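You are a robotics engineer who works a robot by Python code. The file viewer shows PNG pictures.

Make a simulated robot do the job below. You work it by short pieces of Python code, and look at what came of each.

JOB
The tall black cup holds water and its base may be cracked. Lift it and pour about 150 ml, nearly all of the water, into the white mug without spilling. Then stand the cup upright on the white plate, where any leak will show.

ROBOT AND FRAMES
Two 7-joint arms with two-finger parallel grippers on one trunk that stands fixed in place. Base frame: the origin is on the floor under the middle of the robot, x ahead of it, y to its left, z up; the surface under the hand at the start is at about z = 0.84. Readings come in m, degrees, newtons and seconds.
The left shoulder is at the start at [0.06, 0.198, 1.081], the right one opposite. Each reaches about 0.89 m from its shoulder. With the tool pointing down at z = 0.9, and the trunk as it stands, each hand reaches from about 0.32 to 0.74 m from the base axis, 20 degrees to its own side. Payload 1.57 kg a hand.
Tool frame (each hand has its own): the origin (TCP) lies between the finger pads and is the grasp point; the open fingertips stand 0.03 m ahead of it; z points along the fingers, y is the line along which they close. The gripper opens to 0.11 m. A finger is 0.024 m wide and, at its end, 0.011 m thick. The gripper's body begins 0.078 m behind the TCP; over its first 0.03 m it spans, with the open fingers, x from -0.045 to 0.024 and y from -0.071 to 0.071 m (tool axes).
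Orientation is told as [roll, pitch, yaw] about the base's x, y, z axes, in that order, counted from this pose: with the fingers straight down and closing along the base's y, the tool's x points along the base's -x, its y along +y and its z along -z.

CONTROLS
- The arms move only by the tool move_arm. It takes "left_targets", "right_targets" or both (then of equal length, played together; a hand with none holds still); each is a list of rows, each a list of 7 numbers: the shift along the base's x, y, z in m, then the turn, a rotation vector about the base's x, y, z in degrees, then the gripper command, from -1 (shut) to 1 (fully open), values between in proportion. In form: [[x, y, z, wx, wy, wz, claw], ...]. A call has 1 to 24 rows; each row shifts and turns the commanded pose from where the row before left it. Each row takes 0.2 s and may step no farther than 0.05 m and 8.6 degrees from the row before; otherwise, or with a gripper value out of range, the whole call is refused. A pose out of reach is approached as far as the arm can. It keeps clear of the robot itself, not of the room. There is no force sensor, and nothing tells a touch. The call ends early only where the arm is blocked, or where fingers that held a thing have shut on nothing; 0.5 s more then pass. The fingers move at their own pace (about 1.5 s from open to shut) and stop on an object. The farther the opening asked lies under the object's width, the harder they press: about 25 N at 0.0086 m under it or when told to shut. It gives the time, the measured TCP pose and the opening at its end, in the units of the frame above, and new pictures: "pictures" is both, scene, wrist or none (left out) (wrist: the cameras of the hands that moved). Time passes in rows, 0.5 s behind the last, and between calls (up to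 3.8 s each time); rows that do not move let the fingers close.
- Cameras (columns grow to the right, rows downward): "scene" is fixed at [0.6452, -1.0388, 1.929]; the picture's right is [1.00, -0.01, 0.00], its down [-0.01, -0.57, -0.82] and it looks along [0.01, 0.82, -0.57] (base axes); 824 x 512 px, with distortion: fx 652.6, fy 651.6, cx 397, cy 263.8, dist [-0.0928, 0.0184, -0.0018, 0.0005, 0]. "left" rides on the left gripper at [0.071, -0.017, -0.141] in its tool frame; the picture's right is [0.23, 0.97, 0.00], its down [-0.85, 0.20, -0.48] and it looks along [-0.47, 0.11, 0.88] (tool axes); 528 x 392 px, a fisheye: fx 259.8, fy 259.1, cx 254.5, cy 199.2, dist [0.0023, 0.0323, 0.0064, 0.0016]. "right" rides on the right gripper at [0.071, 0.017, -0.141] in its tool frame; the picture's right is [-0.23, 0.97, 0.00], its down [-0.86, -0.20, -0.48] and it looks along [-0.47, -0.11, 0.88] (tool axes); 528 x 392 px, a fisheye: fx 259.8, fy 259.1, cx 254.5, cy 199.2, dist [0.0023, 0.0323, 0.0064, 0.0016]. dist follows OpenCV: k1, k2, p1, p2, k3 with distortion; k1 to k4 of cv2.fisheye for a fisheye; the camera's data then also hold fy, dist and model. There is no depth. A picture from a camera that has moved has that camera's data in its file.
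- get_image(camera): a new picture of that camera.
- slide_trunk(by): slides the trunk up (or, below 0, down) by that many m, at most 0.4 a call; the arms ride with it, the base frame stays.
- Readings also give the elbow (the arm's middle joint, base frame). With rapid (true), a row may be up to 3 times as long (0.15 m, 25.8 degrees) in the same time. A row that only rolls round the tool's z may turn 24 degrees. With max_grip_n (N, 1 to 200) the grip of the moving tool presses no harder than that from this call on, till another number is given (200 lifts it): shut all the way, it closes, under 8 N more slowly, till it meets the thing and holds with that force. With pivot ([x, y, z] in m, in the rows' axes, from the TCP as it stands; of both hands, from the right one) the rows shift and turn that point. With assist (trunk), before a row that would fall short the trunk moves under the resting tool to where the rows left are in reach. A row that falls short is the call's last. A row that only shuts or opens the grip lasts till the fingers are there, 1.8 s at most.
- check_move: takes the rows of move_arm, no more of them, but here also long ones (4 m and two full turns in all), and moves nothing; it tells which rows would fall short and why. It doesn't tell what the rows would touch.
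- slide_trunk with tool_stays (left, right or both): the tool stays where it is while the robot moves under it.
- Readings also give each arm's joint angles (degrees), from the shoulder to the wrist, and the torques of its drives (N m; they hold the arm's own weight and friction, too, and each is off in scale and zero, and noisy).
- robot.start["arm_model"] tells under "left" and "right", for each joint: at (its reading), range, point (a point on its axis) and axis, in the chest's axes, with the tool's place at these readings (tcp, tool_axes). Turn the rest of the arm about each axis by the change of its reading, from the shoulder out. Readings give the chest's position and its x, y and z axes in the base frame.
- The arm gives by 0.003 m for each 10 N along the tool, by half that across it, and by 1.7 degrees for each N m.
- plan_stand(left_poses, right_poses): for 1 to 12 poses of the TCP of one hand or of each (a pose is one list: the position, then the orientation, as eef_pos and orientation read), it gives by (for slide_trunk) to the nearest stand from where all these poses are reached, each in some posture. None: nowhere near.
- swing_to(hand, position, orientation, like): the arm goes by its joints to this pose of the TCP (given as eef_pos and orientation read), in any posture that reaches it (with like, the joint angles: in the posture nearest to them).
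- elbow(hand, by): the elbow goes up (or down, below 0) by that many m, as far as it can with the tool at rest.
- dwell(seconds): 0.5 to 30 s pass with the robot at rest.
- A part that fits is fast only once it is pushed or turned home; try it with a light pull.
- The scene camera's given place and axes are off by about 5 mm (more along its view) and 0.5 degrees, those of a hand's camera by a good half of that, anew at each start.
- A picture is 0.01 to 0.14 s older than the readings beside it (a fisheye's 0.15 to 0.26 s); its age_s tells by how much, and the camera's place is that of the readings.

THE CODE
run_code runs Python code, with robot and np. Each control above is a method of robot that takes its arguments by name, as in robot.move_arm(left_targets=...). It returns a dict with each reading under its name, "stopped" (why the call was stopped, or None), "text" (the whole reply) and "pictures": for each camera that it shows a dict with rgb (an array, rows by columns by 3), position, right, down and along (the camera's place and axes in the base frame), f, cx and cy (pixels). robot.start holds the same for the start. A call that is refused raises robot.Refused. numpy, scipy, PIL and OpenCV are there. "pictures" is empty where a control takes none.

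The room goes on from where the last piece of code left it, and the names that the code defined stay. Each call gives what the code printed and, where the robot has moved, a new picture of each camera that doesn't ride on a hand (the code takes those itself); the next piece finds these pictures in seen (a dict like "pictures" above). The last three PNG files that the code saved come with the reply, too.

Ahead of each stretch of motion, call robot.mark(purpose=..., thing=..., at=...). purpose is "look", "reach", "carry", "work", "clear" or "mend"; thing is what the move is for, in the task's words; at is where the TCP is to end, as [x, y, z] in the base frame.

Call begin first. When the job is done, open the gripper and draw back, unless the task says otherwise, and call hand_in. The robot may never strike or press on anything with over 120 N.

Request:
begin()

```text
The code runs in /workdir/runs/start0.
clock: 0.0
left_eef_pos: [0.5493, 0.1995, 1.0851]
left_orientation: [0.1, 0.1, 0.0]
left_finger_gap: 0.1101
left_joint angles: [-31.7, 26.7, -31.1, 77.7, -6.7, 80.2, 4.5]
left_joint torques: [-3.9, -12.26, -0.18, -7.9, 0.07, 0.08, -0.21]
left_elbow: [0.2123, 0.2219, 1.3528]
right_eef_pos: [0.5488, -0.199, 1.0846]
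right_orientation: [0.1, 0.0, 0.0]
right_finger_gap: 0.11
right_joint angles: [-24.7, 25.2, -20.7, 77.7, -11.5, 80.7, 7.7]
right_joint torques: [-4.19, -12.45, 1.42, -5.82, 0.03, 0.07, 0.0]
right_elbow: [0.2119, -0.2386, 1.349]
trunk travel left (down, up): [-0.529, 0.061]
chest position: [0.003, 0.0006, 1.0811]
chest axes: [[1.0, 0.0, -0.002], [0.0, 1.0, 0.0], [0.002, 0.0, 1.0]]
at 0 s; pictures: scene
```

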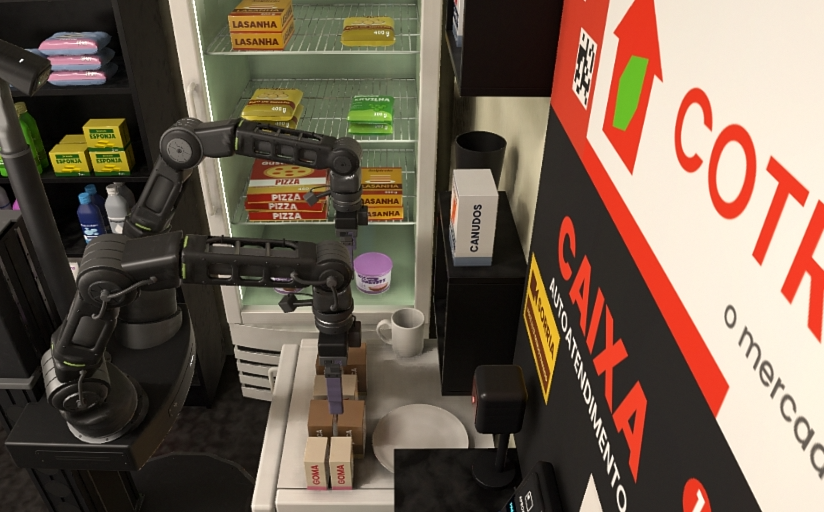

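```python
from PIL import Image
import cv2
print(robot.start.keys())
print(robot.start['arm_model'])
P={}
for c in ['scene','left','right']:
    r=robot.get_image(camera=c)
    p=r['pictures'][c]; P[c]=p
    print(c,{k:v for k,v in p.items() if k!='rgb'})
    im=Image.fromarray(p['rgb']); im.resize((im.width*2,im.height*2),Image.LANCZOS).save(c+'0.png')
```

```text
dict_keys(['stopped', 'text', 'clock', 'left_eef_pos', 'left_orientation', 'left_finger_gap', 'left_joint angles', 'left_joint torques', 'left_elbow', 'right_eef_pos', 'right_orientation', 'right_finger_gap', 'right_joint angles', 'right_joint torques', 'right_elbow', 'trunk travel left (down, up)', 'chest position', 'chest axes', 'pictures', 'arm_model'])
{'left': {'at': [-31.74, 26.73, -31.1, 77.68, -6.68, 80.17, 4.51], 'range': [[-129.0, 129.0], [-84.0, 118.0], [-147.0, 147.0], [2.0, 147.0], [-164.0, 164.0], [-81.0, 81.0], [-172.0, 172.0]], 'point': [[0.0582, 0.1435, -0.1502], [0.0579, 0.1985, 0.0003], [0.0931, 0.2062, 0.0854], [0.2084, 0.2208, 0.2705], [0.3201, 0.2162, 0.2879], [0.544, 0.1986, 0.2497], [0.5442, 0.1986, 0.1797]], 'axis': [[-0.0018, 0.3429, 0.9394], [0.5267, 0.7988, -0.2906], [-0.3808, -0.0839, -0.9209], [0.0585, 0.9917, -0.1146], [-0.9828, 0.0773, 0.1677], [0.0784, 0.9969, 0.0], [-0.003, 0.0002, 1.0]], 'slides': [False, False, False, False, False, False, False], 'tcp': [0.5448, 0.1985, 0.0067], 'tool_axes': [[-1.0, -0.0002, -0.003], [-0.0002, 1.0, -0.0002], [0.003, -0.0002, -1.0]]}, 'right': {'at': [-24.73, 25.16, -20.73, 77.66, -11.46, 80.72, 7.72], 'range': [[-129.0, 129.0], [-84.0, 118.0], [-147.0, 147.0], [2.0, 147.0], [-164.0, 164.0], [-81.0, 81.0], [-172.0, 172.0]], 'point': [[0.0582, -0.1434, -0.1502], [0.0579, -0.1984, 0.0004], [0.0934, -0.2116, 0.0846], [0.2094, -0.2365, 0.2683],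 [0.3207, -0.2286, 0.2863], [0.5437, -0.1984, 0.2505], [0.5439, -0.1984, 0.1805]], 'axis': [[0.0018, 0.3429, -0.9394], [-0.419, 0.8532, 0.3106], [0.3843, -0.1433, 0.912], [-0.1007, 0.9755, 0.1957], [0.9786, 0.1326, -0.1573], [-0.1343, 0.9909, -0.0006], [0.004, 0.0, -1.0]], 'slides': [False, False, False, False, False, False, False], 'tcp': [0.5446, -0.1984, 0.0075], 'tool_axes': [[-1.0, 0.0001, -0.004], [0.0001, 1.0, -0.0001], [0.004, 0.0, -1.0]]}}
scene {'position': array([ 0.6452, -1.0388,  1.929 ]), 'right': array([ 0.9999, -0.0114,  0.    ]), 'down': array([-0.0066, -0.5748, -0.8182]), 'along': array([ 0.0093,  0.8182, -0.5749]), 'f': 652.6, 'cx': 397.0, 'cy': 263.8, 'fy': 651.6, 'dist': array([-0.0928,  0.0184, -0.0018,  0.0005,  0.    ]), 'model': 'radial', 'age_s': 0.069}
left {'position': array([0.4769, 0.1823, 1.2241]), 'right': array([-2.277e-01,  9.737e-01, -2.000e-04]), 'down': array([0.8556, 0.2002, 0.4773]), 'along': array([ 0.4648,  0.1086, -0.8787]), 'f': 259.8, 'cx': 254.5, 'cy': 199.2, 'fy': 259.1, 'dist': array([0.0023, 0.0323, 0.0064, 0.0016]), 'model': 'fisheye', 'age_s': 0.183}
right {'position': array([ 0.4786, -0.1816,  1.2262]), 'right': array([ 0.2279,  0.9737, -0.001 ]), 'down': array([ 0.855 , -0.1996,  0.4788]), 'along': array([ 0.4659, -0.1098, -0.878 ]), 'f': 259.8, 'cx': 254.5, 'cy': 199.2, 'fy': 259.1, 'dist': array([0.0023, 0.0323, 0.0064, 0.0016]), 'model': 'fisheye', 'age_s': 0.232}
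at 0 s; pictures: scene0.png, left0.png, right0.png
```

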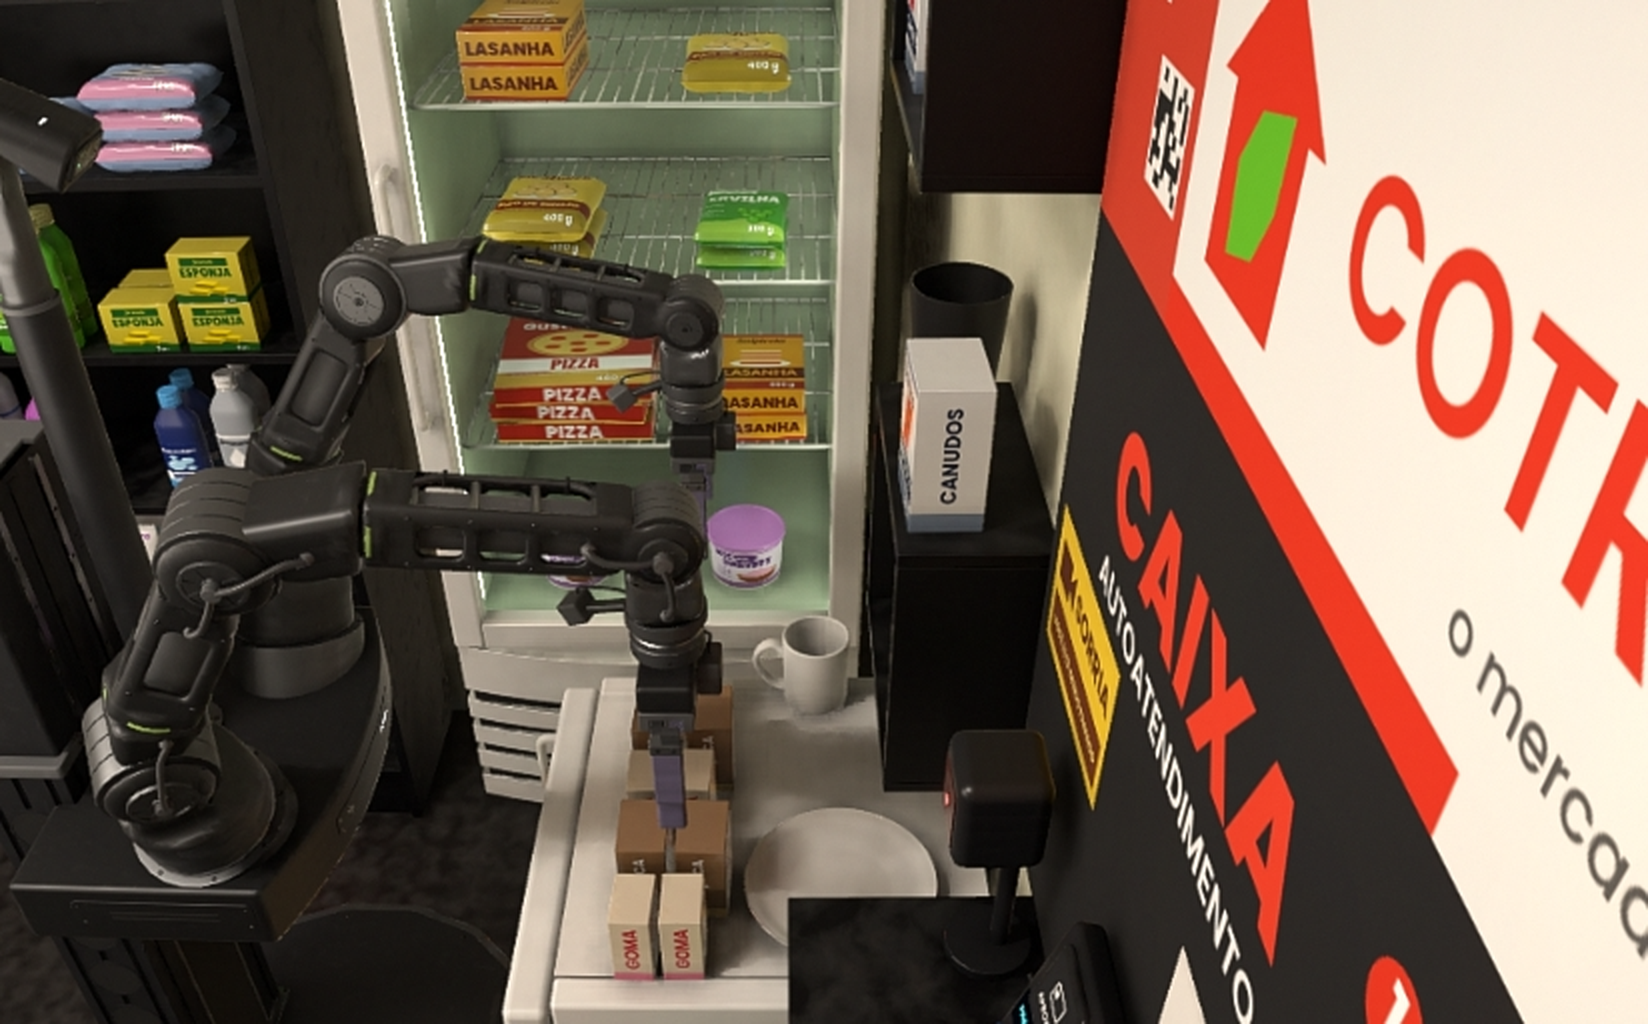

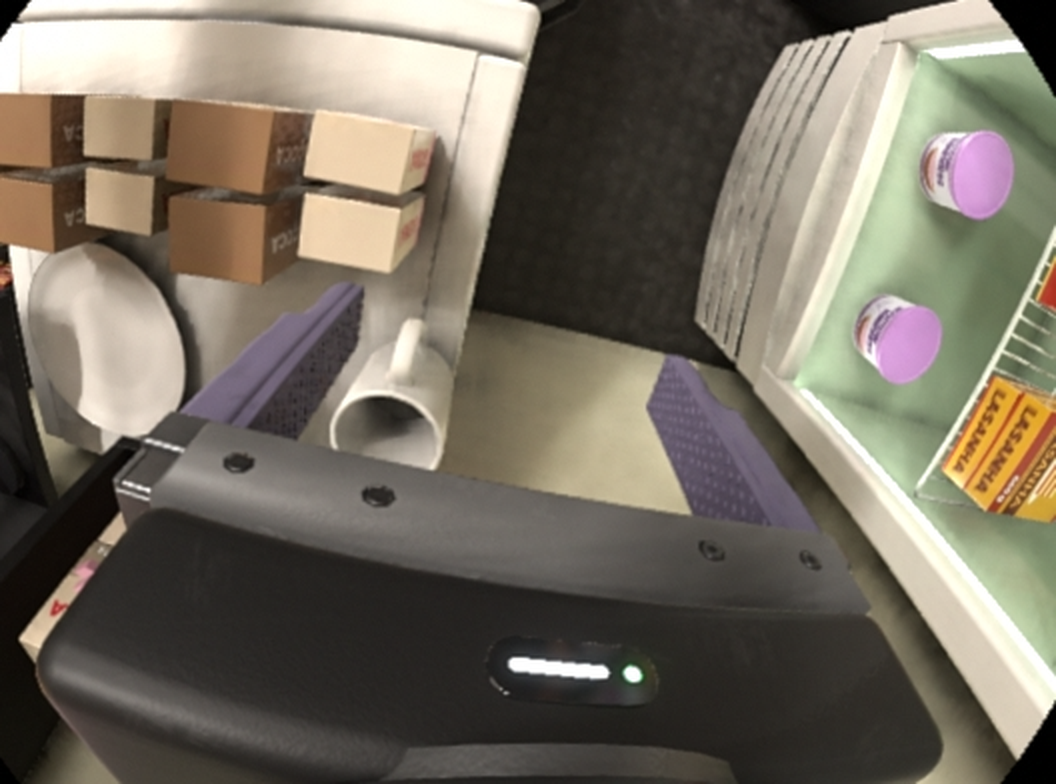

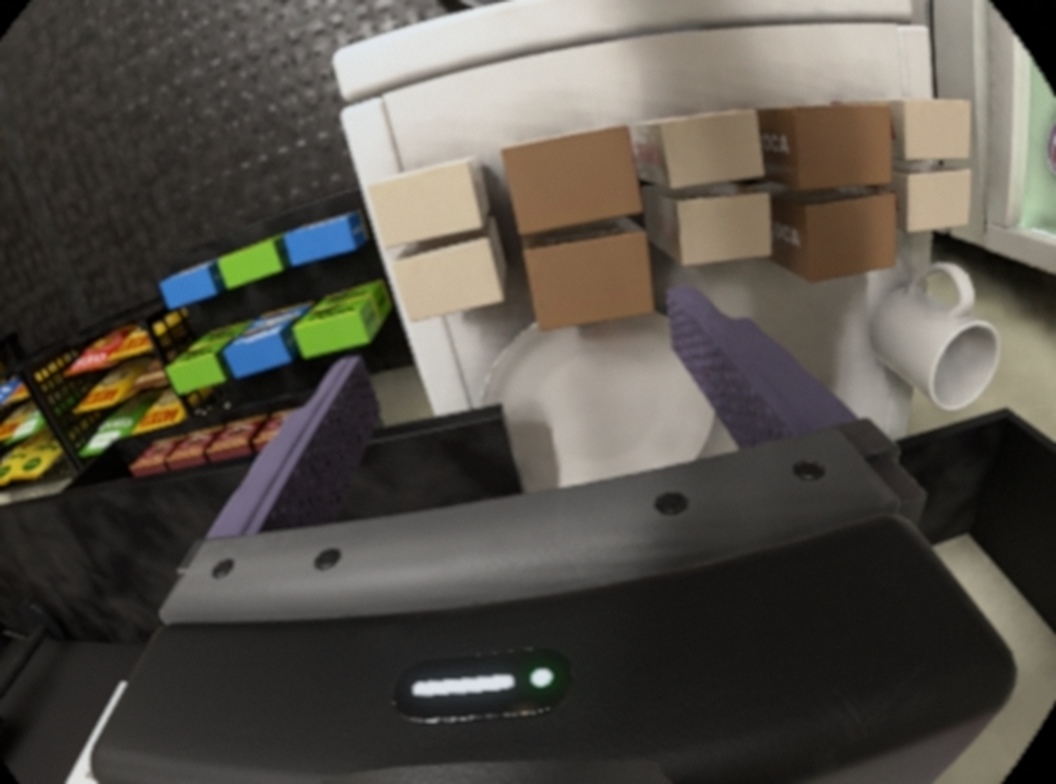

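```python
from scipy.spatial.transform import Rotation as Rot
np.set_printoptions(precision=4,suppress=True,linewidth=150)
def Kof(p): return np.array([[p['f'],0,p['cx']],[0,p['fy'],p['cy']],[0,0,1.]])
def Rof(p): return np.array([p['right'],p['down'],p['along']])
def ray(p,u,v):
    pts=np.array([[[u,v]]],float)
    if p['model']=='fisheye':
        x=(u-p['cx'])/p['f']; y=(v-p['cy'])/p['fy']; td=np.hypot(x,y); k=p['dist']; t=td
        for i in range(30):
            f=t*(1+k[0]*t**2+k[1]*t**4+k[2]*t**6+k[3]*t**8)-td
            t-=f/(1+3*k[0]*t**2+5*k[1]*t**4+7*k[2]*t**6+9*k[3]*t**8)
        d=np.array([np.sin(t)*x/td,np.sin(t)*y/td,np.cos(t)])
    else:
        n=cv2.undistortPoints(pts,Kof(p),np.array(p['dist']))[0,0]; d=np.array([n[0],n[1],1.])
    d=Rof(p).T@d
    return np.array(p['position']),d/np.linalg.norm(d)
def proj(p,X):
    X=np.atleast_2d(np.array(X,float)); c=(X-p['position'])@Rof(p).T
    if p['model']=='fisheye':
        r=np.hypot(c[:,0],c[:,1]); t=np.arctan2(r,c[:,2]); k=p['dist']
        td=t*(1+k[0]*t**2+k[1]*t**4+k[2]*t**6+k[3]*t**8)
        return np.c_[p['cx']+p['f']*td*c[:,0]/r,p['cy']+p['fy']*td*c[:,1]/r]
    return cv2.projectPoints(c.reshape(-1,1,3),np.zeros(3),np.zeros(3),Kof(p),np.array(p['dist']))[0].reshape(-1,2)
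def hit(p,u,v,val,ax=2):
    o,d=ray(p,u,v); return o+d*(val-o[ax])/d[ax]
def tri(*obs):
    A=np.zeros((3,3));b=np.zeros(3);rs=[]
    for p,u,v in obs:
        o,d=ray(p,u,v);M=np.eye(3)-np.outer(d,d);A+=M;b+=M@o;rs.append((o,M))
    X=np.linalg.solve(A,b); return X,[round(float(np.linalg.norm(M@(X-o))),4) for o,M in rs]
def crop(p,x0,y0,x1,y1,s,name,gamma=1.0,pts=None,grid=10):
    rgb=p['rgb'] if isinstance(p,dict) else p
    a=rgb[y0:y1,x0:x1].astype(np.float32)/255
    a=(np.clip(a,0,1)**gamma*255).astype(np.uint8)
    a=np.ascontiguousarray(cv2.resize(a,None,fx=s,fy=s,interpolation=cv2.INTER_CUBIC))
    for x in range((x0//grid+1)*grid,x1,grid):
        X=int((x-x0+.5)*s); cv2.line(a,(X,0),(X,8),(0,255,255),1)
        if x%(2*grid)==0: cv2.putText(a,str(x),(X-14,22),0,.45,(0,255,255),1)
    for y in range((y0//grid+1)*grid,y1,grid):
        Y=int((y-y0+.5)*s); cv2.line(a,(0,Y),(8,Y),(0,255,255),1)
        if y%(2*grid)==0: cv2.putText(a,str(y),(10,Y+5),0,.45,(0,255,255),1)
    if pts is not None:
        for u,v in pts:
            if np.isfinite(u) and np.isfinite(v) and abs(u)<5000 and abs(v)<5000:
                cv2.circle(a,(int((u-x0+.5)*s),int((v-y0+.5)*s)),1,(255,0,0),-1)
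    Image.fromarray(a).save(name)
def avg(cam,n=8):
    ps=[robot.get_image(camera=cam)['pictures'][cam] for i in range(n)]
    p=dict(ps[-1]); p['rgb']=np.mean([q['rgb'].astype(np.float32) for q in ps],0); return p
S=avg('scene'); L0=avg('left',3); R0=avg('right',3)
crop(S,420,70,570,300,6,'a.png',0.5)
crop(S,340,280,540,512,6,'b.png',0.7)
crop(S,0,0,824,512,2,'c.png',0.5,grid=50)
```

```text
at 0 s; pictures: a.png, b.png, c.png
```

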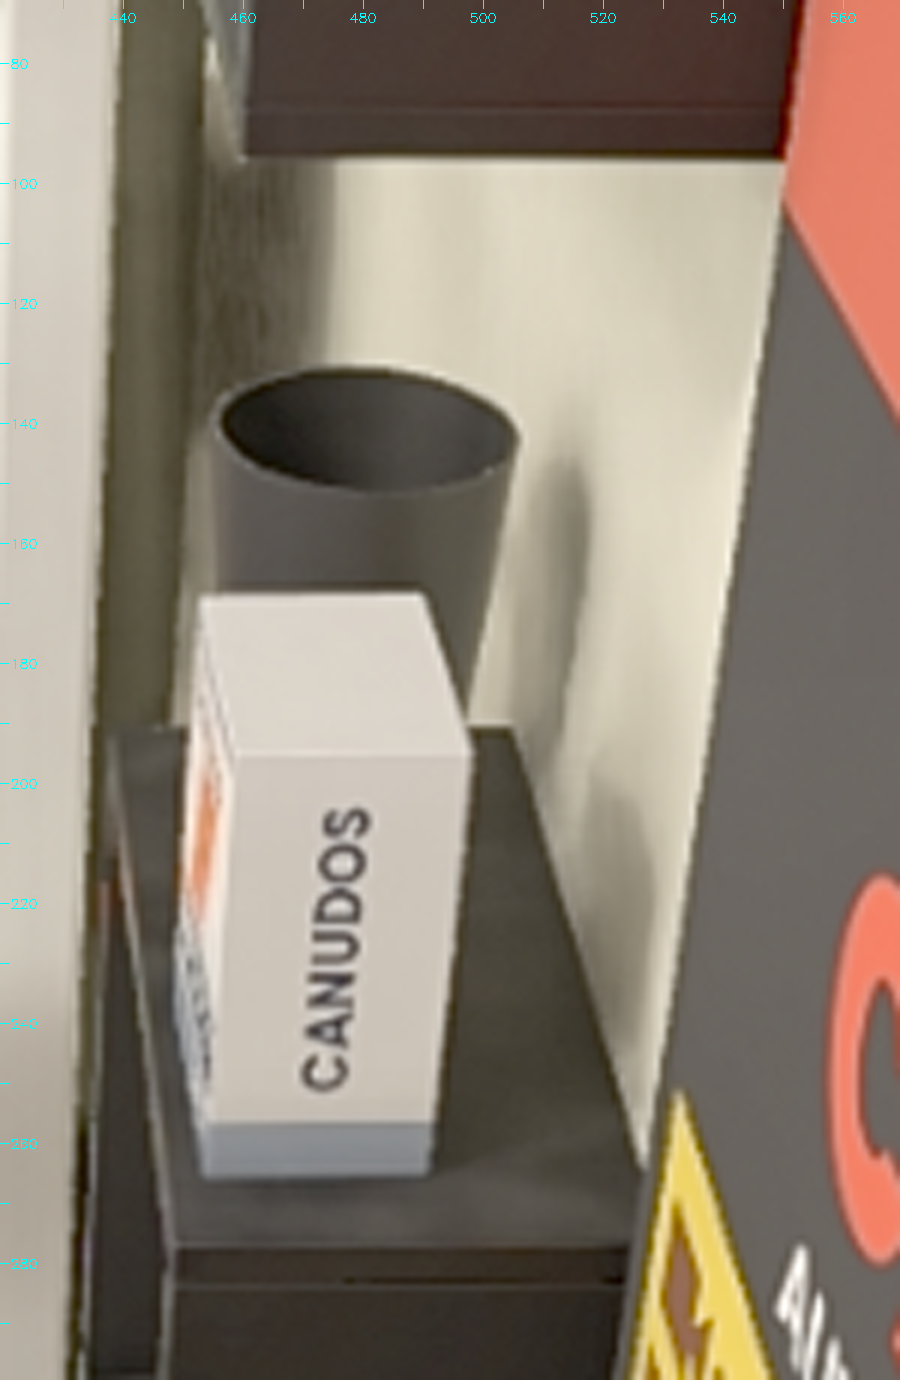

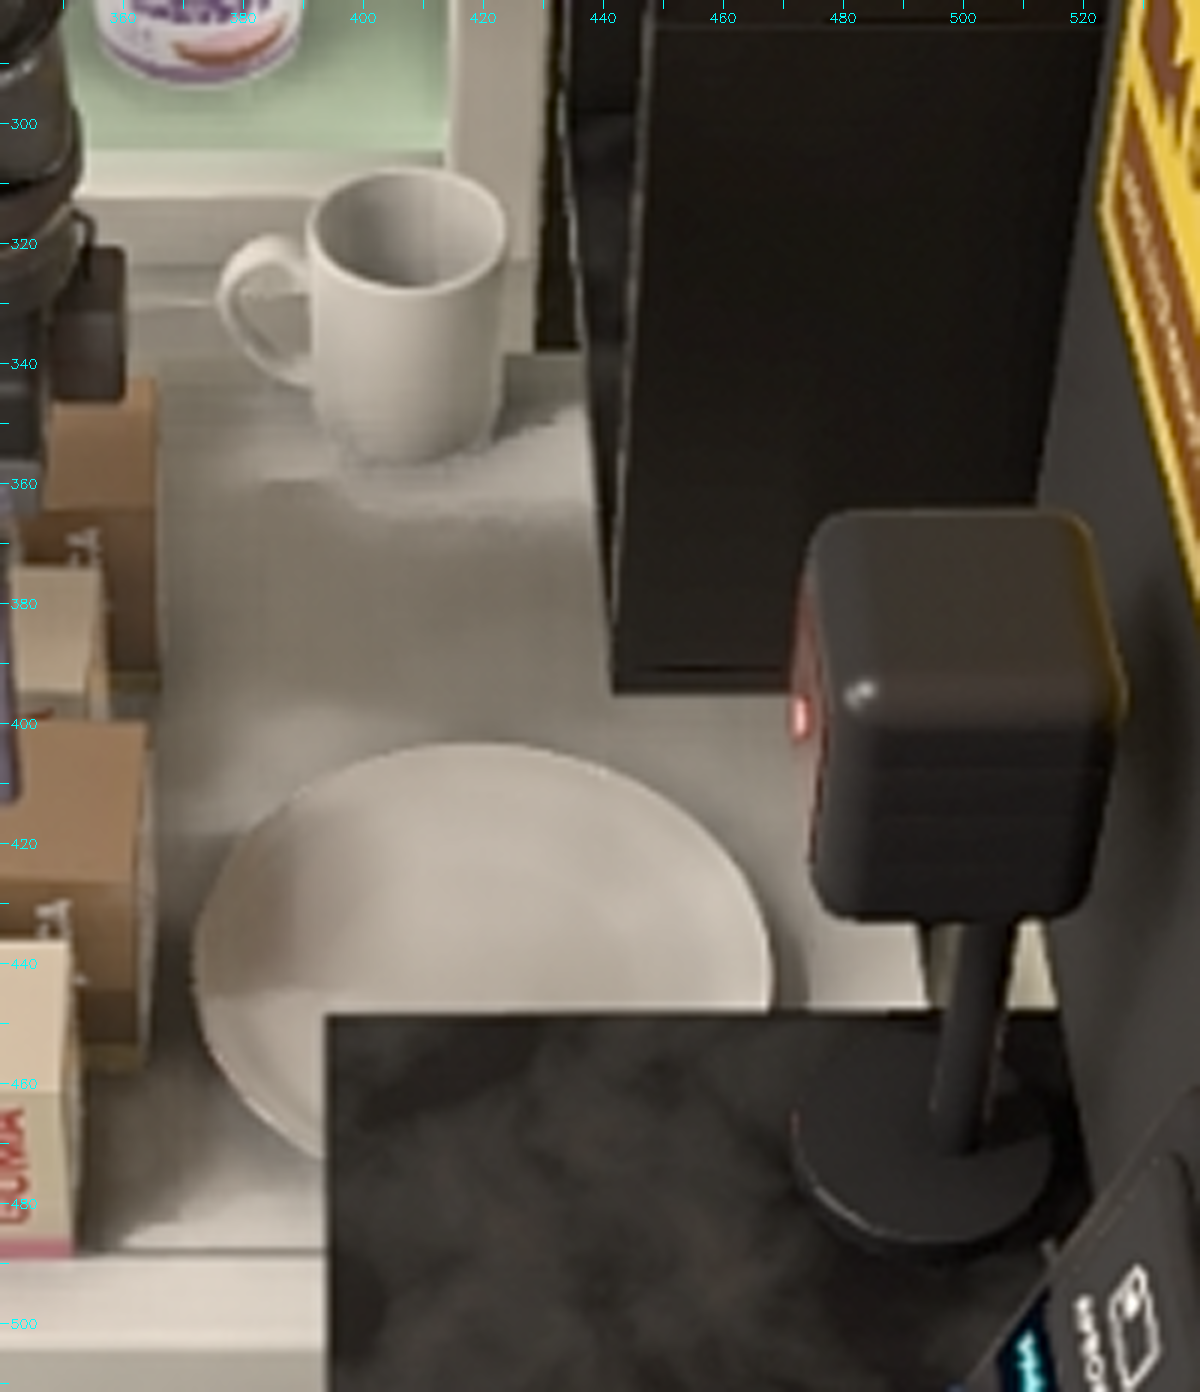

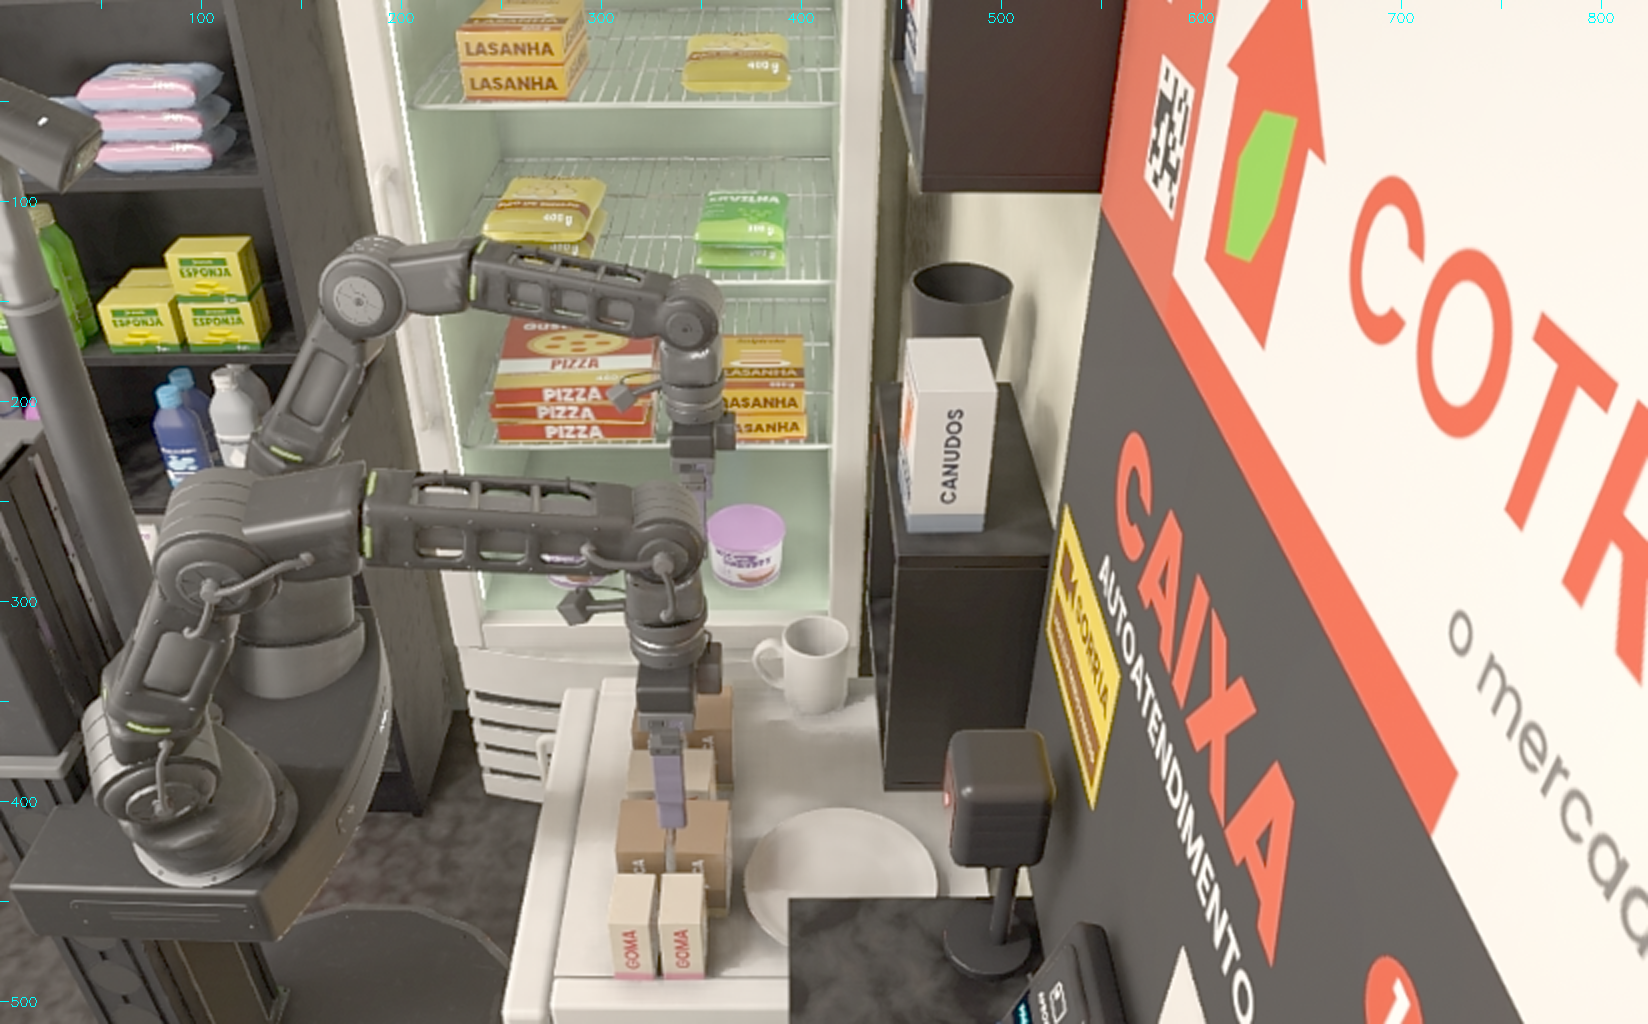

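```python
crop(L0,0,20,260,280,5,'a.png',0.7)
crop(R0,300,20,528,300,5,'b.png',0.7)
crop(R0,150,20,400,270,5,'c.png',0.7)
```

```text
at 0 s; pictures: a.png, b.png, c.png
```

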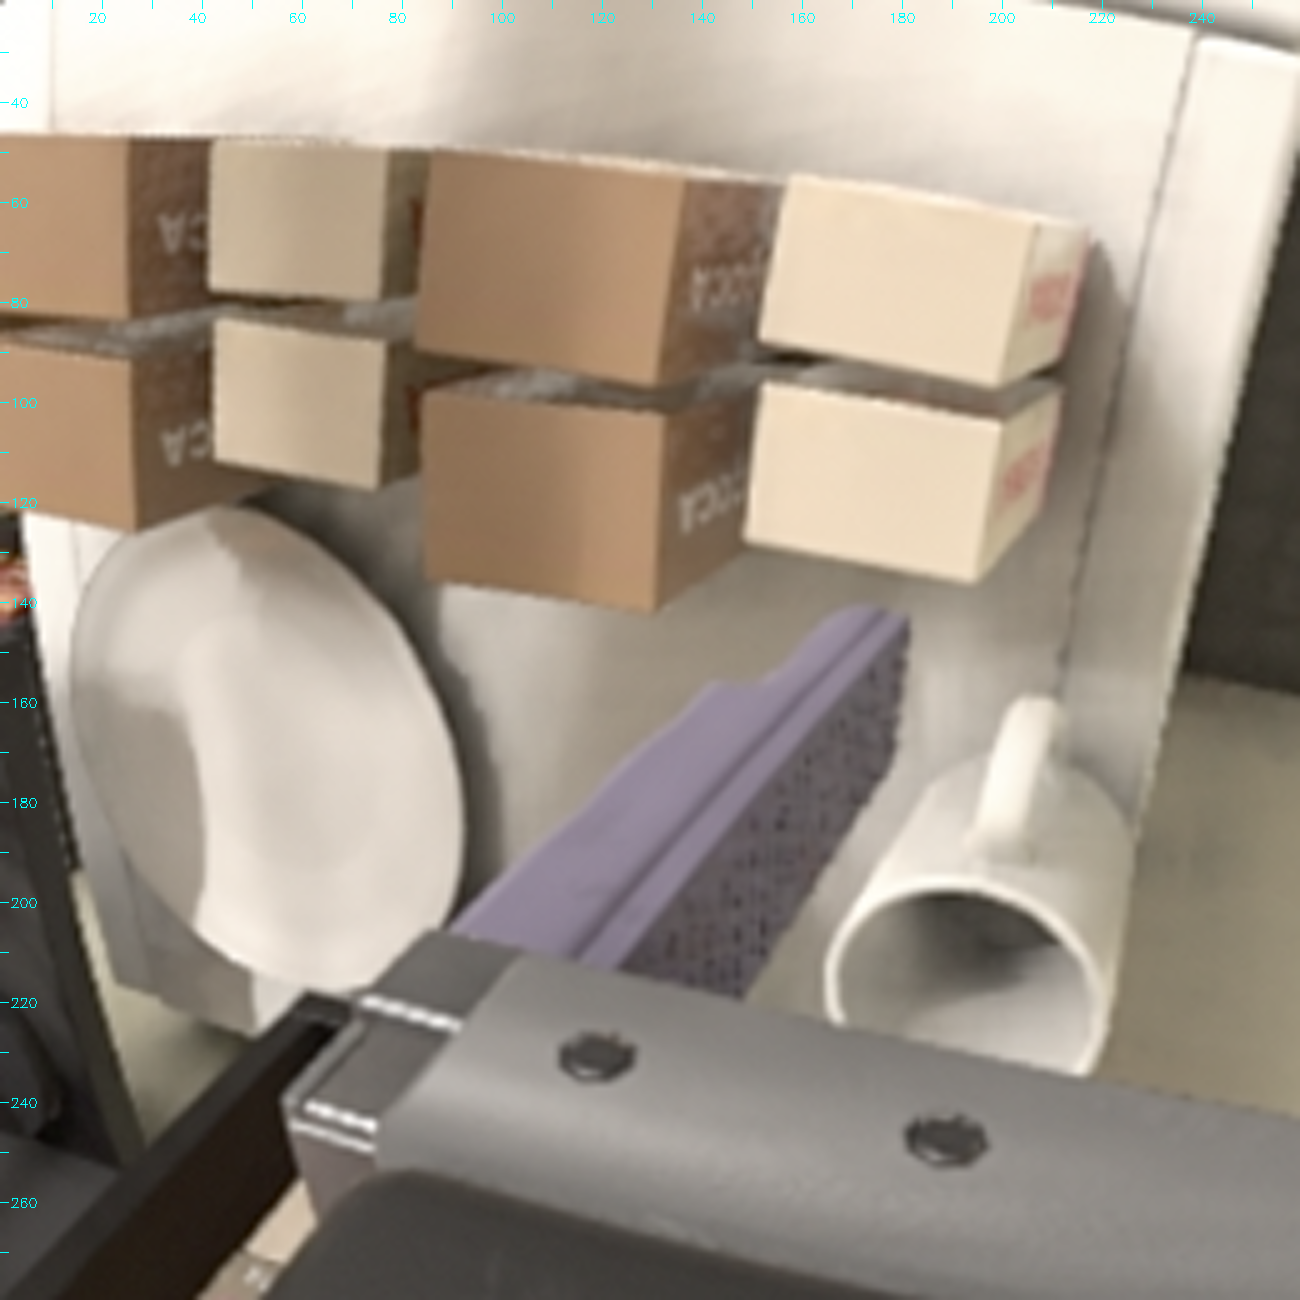

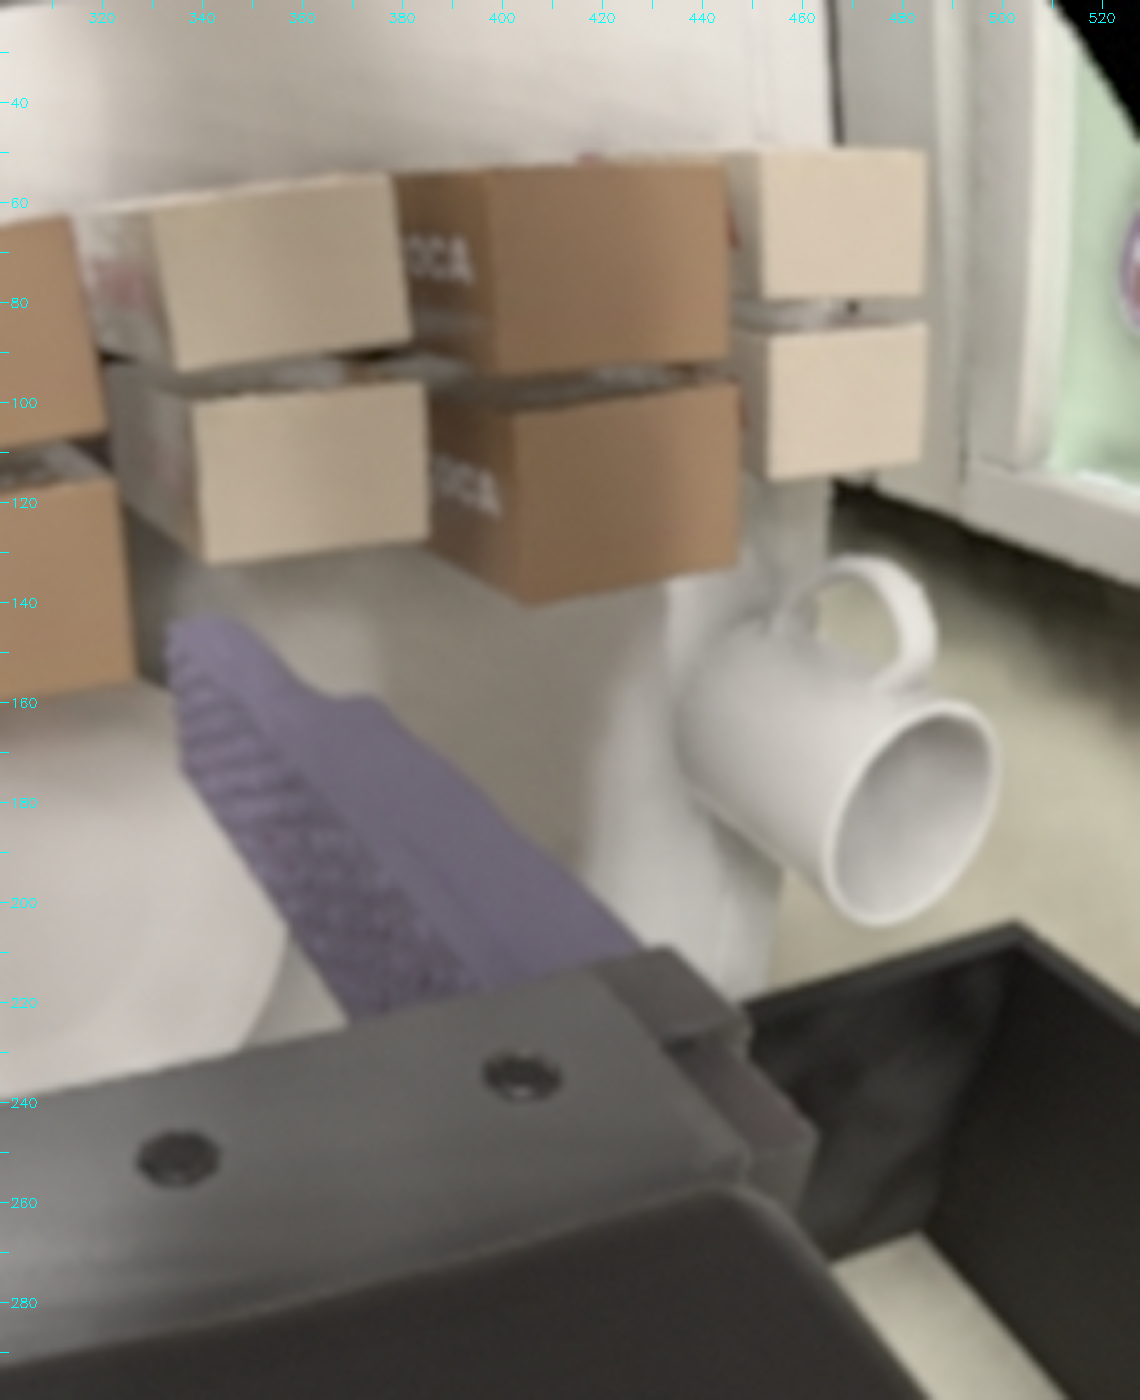

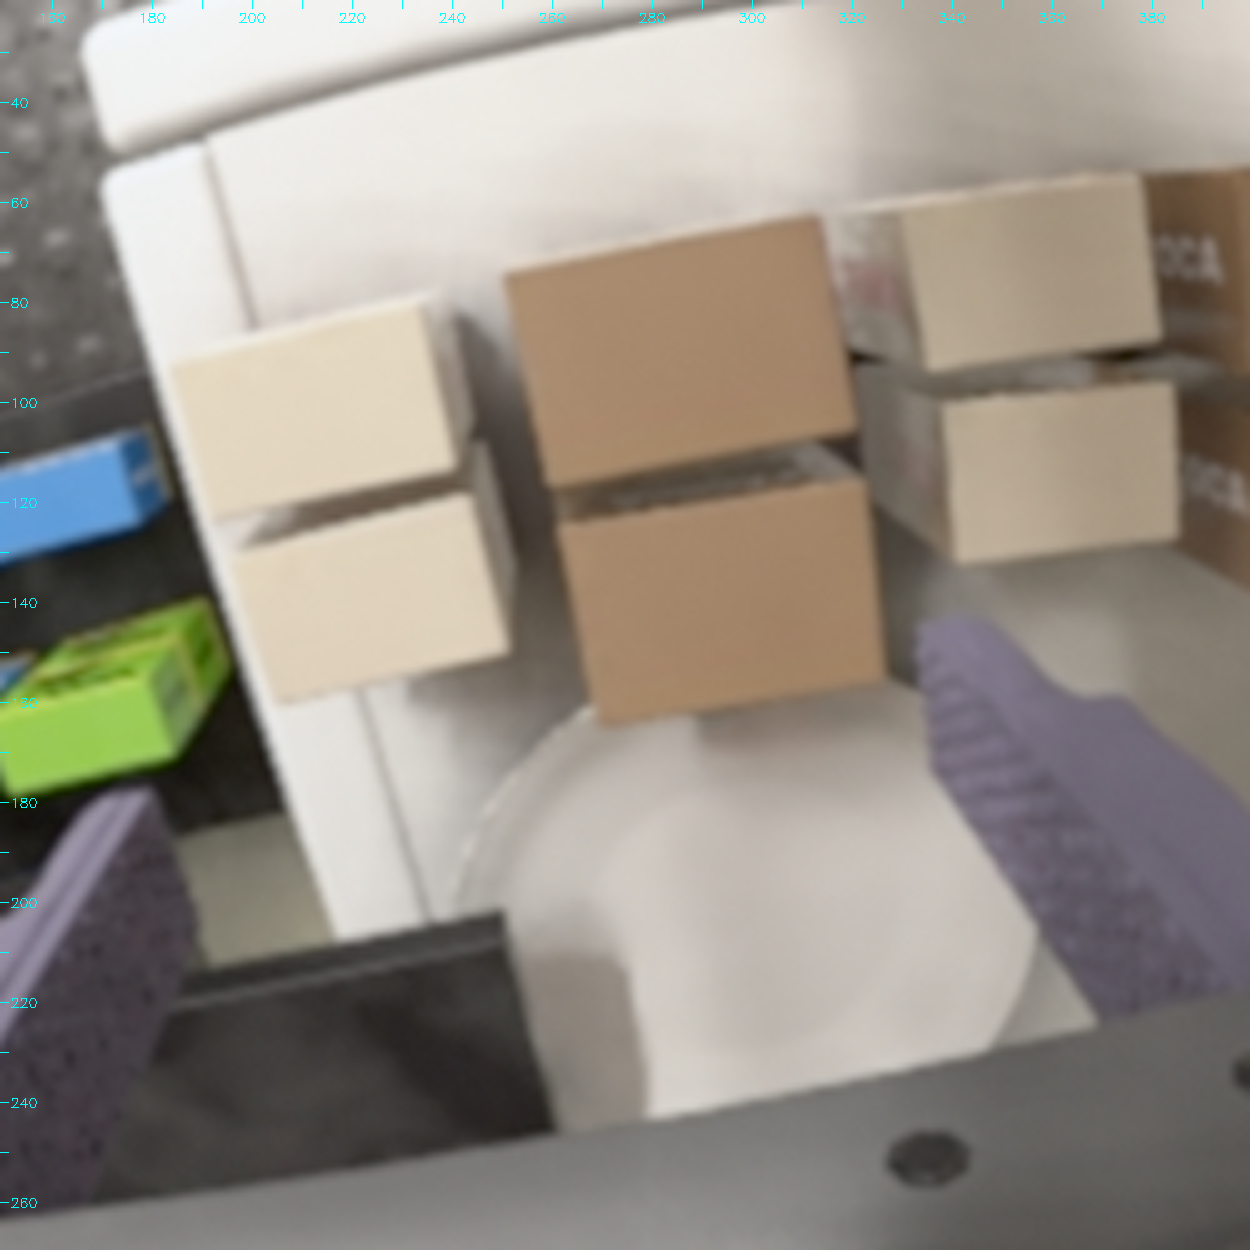

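```python
from scipy.optimize import least_squares
def c2p(x0,y0,s,pts): return [(x0+X/s-.5,y0+Y/s-.5) for X,Y in pts]
La=lambda *p:c2p(0,20,5,p); Rb=lambda *p:c2p(300,20,5,p); Rc=lambda *p:c2p(150,20,5,p); Sb=lambda *p:c2p(340,280,6,p); Sa=lambda *p:c2p(420,70,6,p)
print('brown far +x+y',tri((L0,*La((654,612))[0]),(R0,*Rb((738,567))[0])), tri((L0,*La((654,612))[0]),(R0,*Rb((738,567))[0]),(S,*Sb((156,377))[0])))
print('brown far +x-y',tri((L0,*La((427,579))[0]),(R0,*Rb((523,606))[0])),tri((L0,*La((427,579))[0]),(R0,*Rb((523,606))[0]),(S,*Sb((152,507))[0])))
print('beige far +x+y',tri((L0,*La((976,582))[0]),(R0,*Rb((921,460))[0])))
print('beige mid +x+y',tri((L0,*La((379,488))[0]),(R0,*Rb((429,539))[0])))
print('brown near +x+y',tri((L0,*La((137,532))[0]),(R0,*Rb((136,679))[0])),tri((L0,*La((137,532))[0]),(R0,*Rb((136,679))[0]),(S,*Sb((147,722))[0])))
def fitcirc(obs,x0,fix={}):
    def res(x):
        x=x.copy()
        for k,v in fix.items(): x[k]=v
        out=[]
        th=np.linspace(0,2*np.pi,1500)
        C=np.c_[x[0]+x[3]*np.cos(th),x[1]+x[3]*np.sin(th),np.full_like(th,x[2])]
        for p,pts in obs:
            q=proj(p,C).astype(np.float32)
            for u,v in pts: out.append(cv2.pointPolygonTest(q.reshape(-1,1,2),(float(u),float(v)),True))
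        return np.array(out)
    r=least_squares(res,np.array(x0,float),diff_step=None,jac=lambda x:np.array([(res(x+e*2e-4)-res(x-e*2e-4))/4e-4 for e in np.eye(4)]).T)
    x=r.x.copy()
    for k,v in fix.items(): x[k]=v
    return x,np.sqrt(np.mean(r.fun**2))
mugL=La((826,972),(845,918),(890,885),(950,876),(1020,893),(1075,935),(1107,1000),(1098,1060),(835,1020))
mugR=Rb((945,701),(985,720),(999,770),(980,840),(935,902),(878,926),(835,900),(822,850),(845,775),(890,722))
mugS=Sb((307,232),(335,187),(408,167),(480,187),(509,232),(480,277),(408,295),(335,277))
print('mug LR',fitcirc([(L0,mugL),(R0,mugR)],[.68,.1,.94,.04]))
print('mug all',fitcirc([(L0,mugL),(R0,mugR),(S,mugS)],[.68,.1,.94,.04]))
plL=La((240,505),(330,555),(410,650),(455,760),(465,840),(450,920),(340,990),(250,970),(170,912),(110,820),(72,690),(85,595))
plR=Rc((590,708),(520,770),(470,850),(1030,960),(990,1048))
plS=Sb((192,965),(230,850),(330,775),(480,742),(620,775),(730,860),(773,975),(230,1080),(320,1160))
print('plate LR',fitcirc([(L0,plL),(R0,plR)],[.7,-.15,.86,.1]))
print('plate all',fitcirc([(L0,plL),(R0,plR),(S,plS)],[.7,-.15,.86,.1]))
print('shelf base near',hit(S,*Sb((612,694))[0],.84),hit(L0,*La((303,991))[0],.84),tri((S,*Sb((612,694))[0]),(L0,*La((303,991))[0])))
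print('shelf base far',hit(R0,*Rb((1017,920))[0],.84))
X=hit(S,*Sb((612,694))[0],.84)
T=hit(S,*Sa((175,1246))[0],X[1],1);print('top near',T)
for q in [(113,729),(512,729),(203,1176),(428,1176)]: print(q,hit(S,*Sa(q)[0],T[2]))
B=hit(S,*Sa((203,1176))[0],T[2]); Bt=hit(S,*Sa((236,755))[0],B[1],1); print('box top',Bt,[hit(S,*Sa(q)[0],Bt[2]) for q in [(199,595),(423,593),(472,753)]])
cupS=Sa((215,428),(240,390),(290,371),(350,366),(420,373),(480,395),(519,437),(490,474),(440,489),(380,493),(310,486),(250,465))
for z in [1.2,1.22,1.24,1.26,1.28,1.3]: print(fitcirc([(S,cupS)],[*hit(S,481,141,z),.05],{2:z}))
print('counter corner',tri((S,*Sb((326,1014))[0]),(R0,*Rc((503,911))[0])))
```

```text
brown far +x+y (array([0.5872, 0.0531, 0.941 ]), [0.0029, 0.0029]) (array([0.5867, 0.0539, 0.9435]), [0.0034, 0.0033, 0.0022])
brown far +x-y (array([ 0.5891, -0.0154,  0.9391]), [0.0026, 0.0026]) (array([ 0.5879, -0.0143,  0.9422]), [0.0028, 0.0036, 0.0022])
beige far +x+y (array([0.5679, 0.1309, 0.9313]), [0.0024, 0.0024])
beige mid +x+y (array([ 0.57  , -0.0375,  0.9301]), [0.0031, 0.0031])
brown near +x+y (array([ 0.5889, -0.1206,  0.94  ]), [0.0029, 0.0029]) (array([ 0.5882, -0.1191,  0.9427]), [0.0034, 0.0033, 0.0019])
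mug LR (array([0.6831, 0.1436, 0.9365, 0.0404]), np.float64(1.1352501513185984))
mug all (array([0.6825, 0.1439, 0.9378, 0.0403]), np.float64(1.169488849372068))
plate LR (array([ 0.6999, -0.1534,  0.8635,  0.0981]), np.float64(0.6674794376784098))
plate all (array([ 0.7012, -0.1539,  0.8628,  0.0988]), np.float64(0.676310558881257))
shelf base near [ 0.7576 -0.0083  0.84  ] [ 0.8199 -0.1681  0.84  ] (array([ 0.7468, -0.0906,  0.9251]), [0.0023, 0.0023])
shelf base far [0.8299 0.3453 0.84  ]
top near [ 0.7583 -0.0083  1.172 ]
(113, 729) [0.7602 0.3419 1.172 ]
(512, 729) [0.9205 0.3407 1.172 ]
(203, 1176) [0.7707 0.0313 1.172 ]
(428, 1176) [0.8463 0.0303 1.172 ]
box top [0.7731 0.0313 1.3329] [array([0.7705, 0.1413, 1.3329]), array([0.846 , 0.1423, 1.3329]), array([0.8471, 0.032 , 1.3329])]
(array([0.8867, 0.5681, 1.2   , 0.0676]), np.float64(0.11041226214758047))
(array([0.8801, 0.524 , 1.22  , 0.0657]), np.float64(0.11040931883559287))
(array([0.8735, 0.4799, 1.24  , 0.0639]), np.float64(0.11041093072918841))
(array([0.8668, 0.4358, 1.26  , 0.062 ]), np.float64(0.11041033048554169))
(array([0.8602, 0.3917, 1.28  , 0.0602]), np.float64(0.11041118022818516))
(array([0.8536, 0.3476, 1.3   , 0.0583]), np.float64(0.11041153499086535))
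counter corner (array([ 0.6461, -0.2254,  0.9202]), [0.0027, 0.0027])
at 0 s; pictures: none, as the robot has not moved
```

```python
X=np.array([0.7468,-0.0906,0.9251])
print('shelf base far',hit(R0,*Rb((1017,920))[0],X[0],0),hit(R0,*Rb((1017,920))[0],X[2]))
T=hit(S,*Sa((175,1246))[0],X[1],1);print('top near',T)
for q in [(113,729),(512,729),(203,1176),(428,1176)]: print(q,hit(S,*Sa(q)[0],T[2]))
B=hit(S,*Sa((203,1176))[0],T[2]); Bt=hit(S,*Sa((236,755))[0],B[1],1); print('box top',Bt,[hit(S,*Sa(q)[0],Bt[2]) for q in [(199,595),(423,593),(472,753)]])
for z in [1.34,1.36,1.38,1.40,1.42]: print(fitcirc([(S,cupS)],[*hit(S,481,141,z),.05],{2:z}))
for x in [.74,.75,.76,.78]: print('cab corner',hit(S,*Sa((245,158))[0],x,0), hit(S,446,43,x,0))
for x in [.88,.9,.92]: print('cab corner back',hit(S,*Sa((785,158))[0],x,0))
print('counter top corner',hit(S,*Sb((326,1014))[0],.92),hit(S,*Sb((326,1014))[0],.95))
print(tri((S,*Sb((326,1014))[0]),(R0,*Rc((507,945))[0])))
for z in [.92,.95]: 
    b=hit(S,*Sb((920,1140))[0],z+.01); print('scanner base',b,[hit(S,*Sb(q)[0],b[1]+dy,1) for q,dy in [((830,710),-.04),((810,515),.04),((830,920),-.04)]])
```

```text
shelf base far [0.7468 0.2207 0.9313] [0.7525 0.2292 0.9251]
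top near [ 0.7492 -0.0906  1.2325]
(113, 729) [0.751  0.2317 1.2325]
(512, 729) [0.8985 0.2306 1.2325]
(203, 1176) [ 0.7607 -0.0542  1.2325]
(428, 1176) [ 0.8302 -0.055   1.2325]
box top [ 0.7628 -0.0542  1.3805] [array([0.7605, 0.047 , 1.3805]), array([0.83  , 0.048 , 1.3805]), array([ 0.831 , -0.0535,  1.3805])]
(array([0.8403, 0.2595, 1.34  , 0.0546]), np.float64(0.11041078935688514))
(array([0.8337, 0.2154, 1.36  , 0.0527]), np.float64(0.1104091890371352))
(array([0.8271, 0.1713, 1.38  , 0.0509]), np.float64(0.11041181181252299))
(array([0.8205, 0.1272, 1.4   , 0.049 ]), np.float64(0.11040966748179849))
(array([0.8138, 0.0831, 1.42  , 0.0472]), np.float64(0.11041358123906087))
cab corner [ 0.74   -0.1954  1.6123] [0.74   0.062  1.6086]
cab corner [ 0.75   -0.1065  1.5788] [0.75   0.1781 1.5748]
cab corner [ 0.76   -0.0175  1.5454] [0.76   0.2943 1.541 ]
cab corner [0.78   0.1604 1.4786] [0.78   0.5265 1.4734]
cab corner back [ 0.88   -0.1261  1.5866]
cab corner back [ 0.9    -0.0484  1.5575]
cab corner back [0.92   0.0293 1.5283]
counter top corner [ 0.6483 -0.2232  0.92  ] [ 0.6482 -0.2475  0.95  ]
(array([ 0.6492, -0.2275,  0.9264]), [0.0012, 0.0012])
scanner base [ 0.8312 -0.2833  0.93  ] [array([ 0.7811, -0.3233,  1.1658]), array([ 0.7847, -0.2433,  1.1597]), array([ 0.7874, -0.3233,  1.0816])]
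scanner base [ 0.8256 -0.306   0.96  ] [array([ 0.7768, -0.346 ,  1.19  ]), array([ 0.7807, -0.266 ,  1.1816]), array([ 0.7829, -0.346 ,  1.1085])]
at 0 s; pictures: none, as the robot has not moved
```

```python
AM=robot.start['arm_model']
R_0=np.diag([-1.,1,-1])
def ori2R(o): return Rot.from_euler('xyz',o,degrees=True).as_matrix()@R_0
def R2ori(R): return Rot.from_matrix(R@R_0.T).as_euler('xyz',degrees=True)
def fk(q,hand='left',chest=(0.003,0.0006,1.141)):
    m=AM[hand]; R=np.eye(3); t=np.array(chest,float); pts=[];axs=[]
    for i in range(7):
        a=np.array(m['axis'][i]);a=a/np.linalg.norm(a);p=np.array(m['point'][i])
        pts.append(R@p+t);axs.append(R@a)
        Ri=Rot.from_rotvec(a*np.radians(q[i]-m['at'][i])).as_matrix()
        t=t+R@(p-Ri@p);R=R@Ri
    return R@np.array(m['tcp'])+t,R@np.array(m['tool_axes']).T,np.array(pts),np.array(axs)
rng_=np.array(AM['left']['range'])
def ik(p,R,q0,chest=(0.003,0.0006,1.141),n=60):
    q=np.array(q0,float)
    for it in range(n):
        pp,RR,pts,axs=fk(q,chest=chest)
        e=np.r_[p-pp,0.3*Rot.from_matrix(R@RR.T).as_rotvec()]
        if np.linalg.norm(e)<2e-4: break
        J=np.vstack([np.cross(axs,pp-pts).T,0.3*axs.T])
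        for k in range(3):
            dq=np.degrees(J.T@np.linalg.solve(J@J.T+1e-4*np.eye(6),e))
            bad=((q>=rng_[:,1])&(dq>0))|((q<=rng_[:,0])&(dq<0))
            if not bad.any(): break
            J[:,bad]=0
        q=np.clip(q+dq*min(1,10/max(1e-9,abs(dq).max())),rng_[:,0],rng_[:,1])
    return q,np.linalg.norm(e)
def Rz(a): return Rot.from_euler('z',a,degrees=True).as_matrix()
def Ry(a): return Rot.from_euler('y',a,degrees=True).as_matrix()
def Rx(a): return Rot.from_euler('x',a,degrees=True).as_matrix()
def toolR(yaw,down,roll):  # roll about tool z; 0 = camera under, +-180 = camera on top
    return Rz(yaw)@Ry(-(90-down))@R_0@Rz(roll)
q0=np.array(robot.start['left_joint angles']); p0=np.array(robot.start['left_eef_pos'])+[0,0,.06]
for yaw,roll in [(0,0),(-10,-180),(-15,-180),(10,-180),(-10,180),(-15,180),(10,180)]:
  for down in [25,30]:
    G=np.array([.825,.16,1.335]); pre=G-toolR(yaw,0,0)[:,2]*.12
    q=q0.copy()
    for s in np.linspace(0,1,20): q,e=ik(p0+(pre-p0)*s,toolR(yaw*s,90+(down-90)*s,roll*s),q)
    q1,e1=q,e
    for s in np.linspace(0,1,10): q,e=ik(pre+(G-pre)*s,toolR(yaw,down,roll),q)
    print(yaw,roll,down,q1.round(),round(e1,4),q.round(),round(e,4))
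r=robot.plan_stand(left_poses=[[.825,.16,1.335,*R2ori(toolR(-12,28,180))]]);print(r['text'])
```

```text
0 0 25 [-51.  18. -41.  86. -38.  22.  33.] 0.0 [-23.  42. -21.  46. -17.  32.  12.] 0.0
0 0 30 [-46.  19. -37.  81. -29.  30.  24.] 0.0 [-22.  48. -22.  32. -10.  45.   7.] 0.0002
-10 -180 25 [-55.  19. -56.  85.  19.  21. 154.] 0.0 [-28.  45. -44.  45.  32.  35. 155.] 0.0
-10 -180 30 [-55.  22. -58.  80.  19.  30. 156.] 0.0 [-24.  51. -47.  30.  32.  48. 161.] 0.0
-15 -180 25 [-46.  17. -49.  83.  29.  25. 140.] 0.0 [-25.  46. -43.  42.  40.  39. 147.] 0.0001
-15 -180 30 [-47.  21. -52.  77.  26.  33. 145.] 0.0 [-20.  53. -45.  25.  38.  52. 155.] 0.0001
10 -180 25 [-75.  55. -94.  83.  43.  29. 172.] 0.0 [ -39.   78. -122.   45.   90.   52.  172.] 0.005
10 -180 30 [-71.  57. -97.  77.  46.  39. 172.] 0.0001 [ -38.   74. -118.   41.   86.   56.  172.] 0.0182
-10 180 25 [ -10.   12.    1.   85.  -27.   22. -172.] 0.0001 [   2.   42.   28.   45.  -46.   37. -172.] 0.0001
-10 180 30 [  -3.   15.   10.   80.  -29.   31. -172.] 0.0 [   7.   58.   77.   32.  -90.   59. -172.] 0.0014
-15 180 25 [  34.   18.   52.   83.  -41.   27. -172.] 0.0 [  17.   58.   83.   44.  -90.   53. -172.] 0.0023
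-15 180 30 [  32.   22.   55.   77.  -43.   37. -172.] 0.0001 [  13.   56.   77.   40.  -85.   56. -172.] 0.0155
10 180 25 [ -38.   20.  -17.   83.  -66.   38. -118.] 0.0 [ -21.   45.   -8.   41.  -47.   41. -143.] 0.0001
10 180 30 [ -34.   22.  -14.   77.  -57.   43. -128.] 0.0 [ -19.   53.   -4.   23.  -40.   53. -154.] 0.0001
by: None
at 0 s; pictures: scene
```

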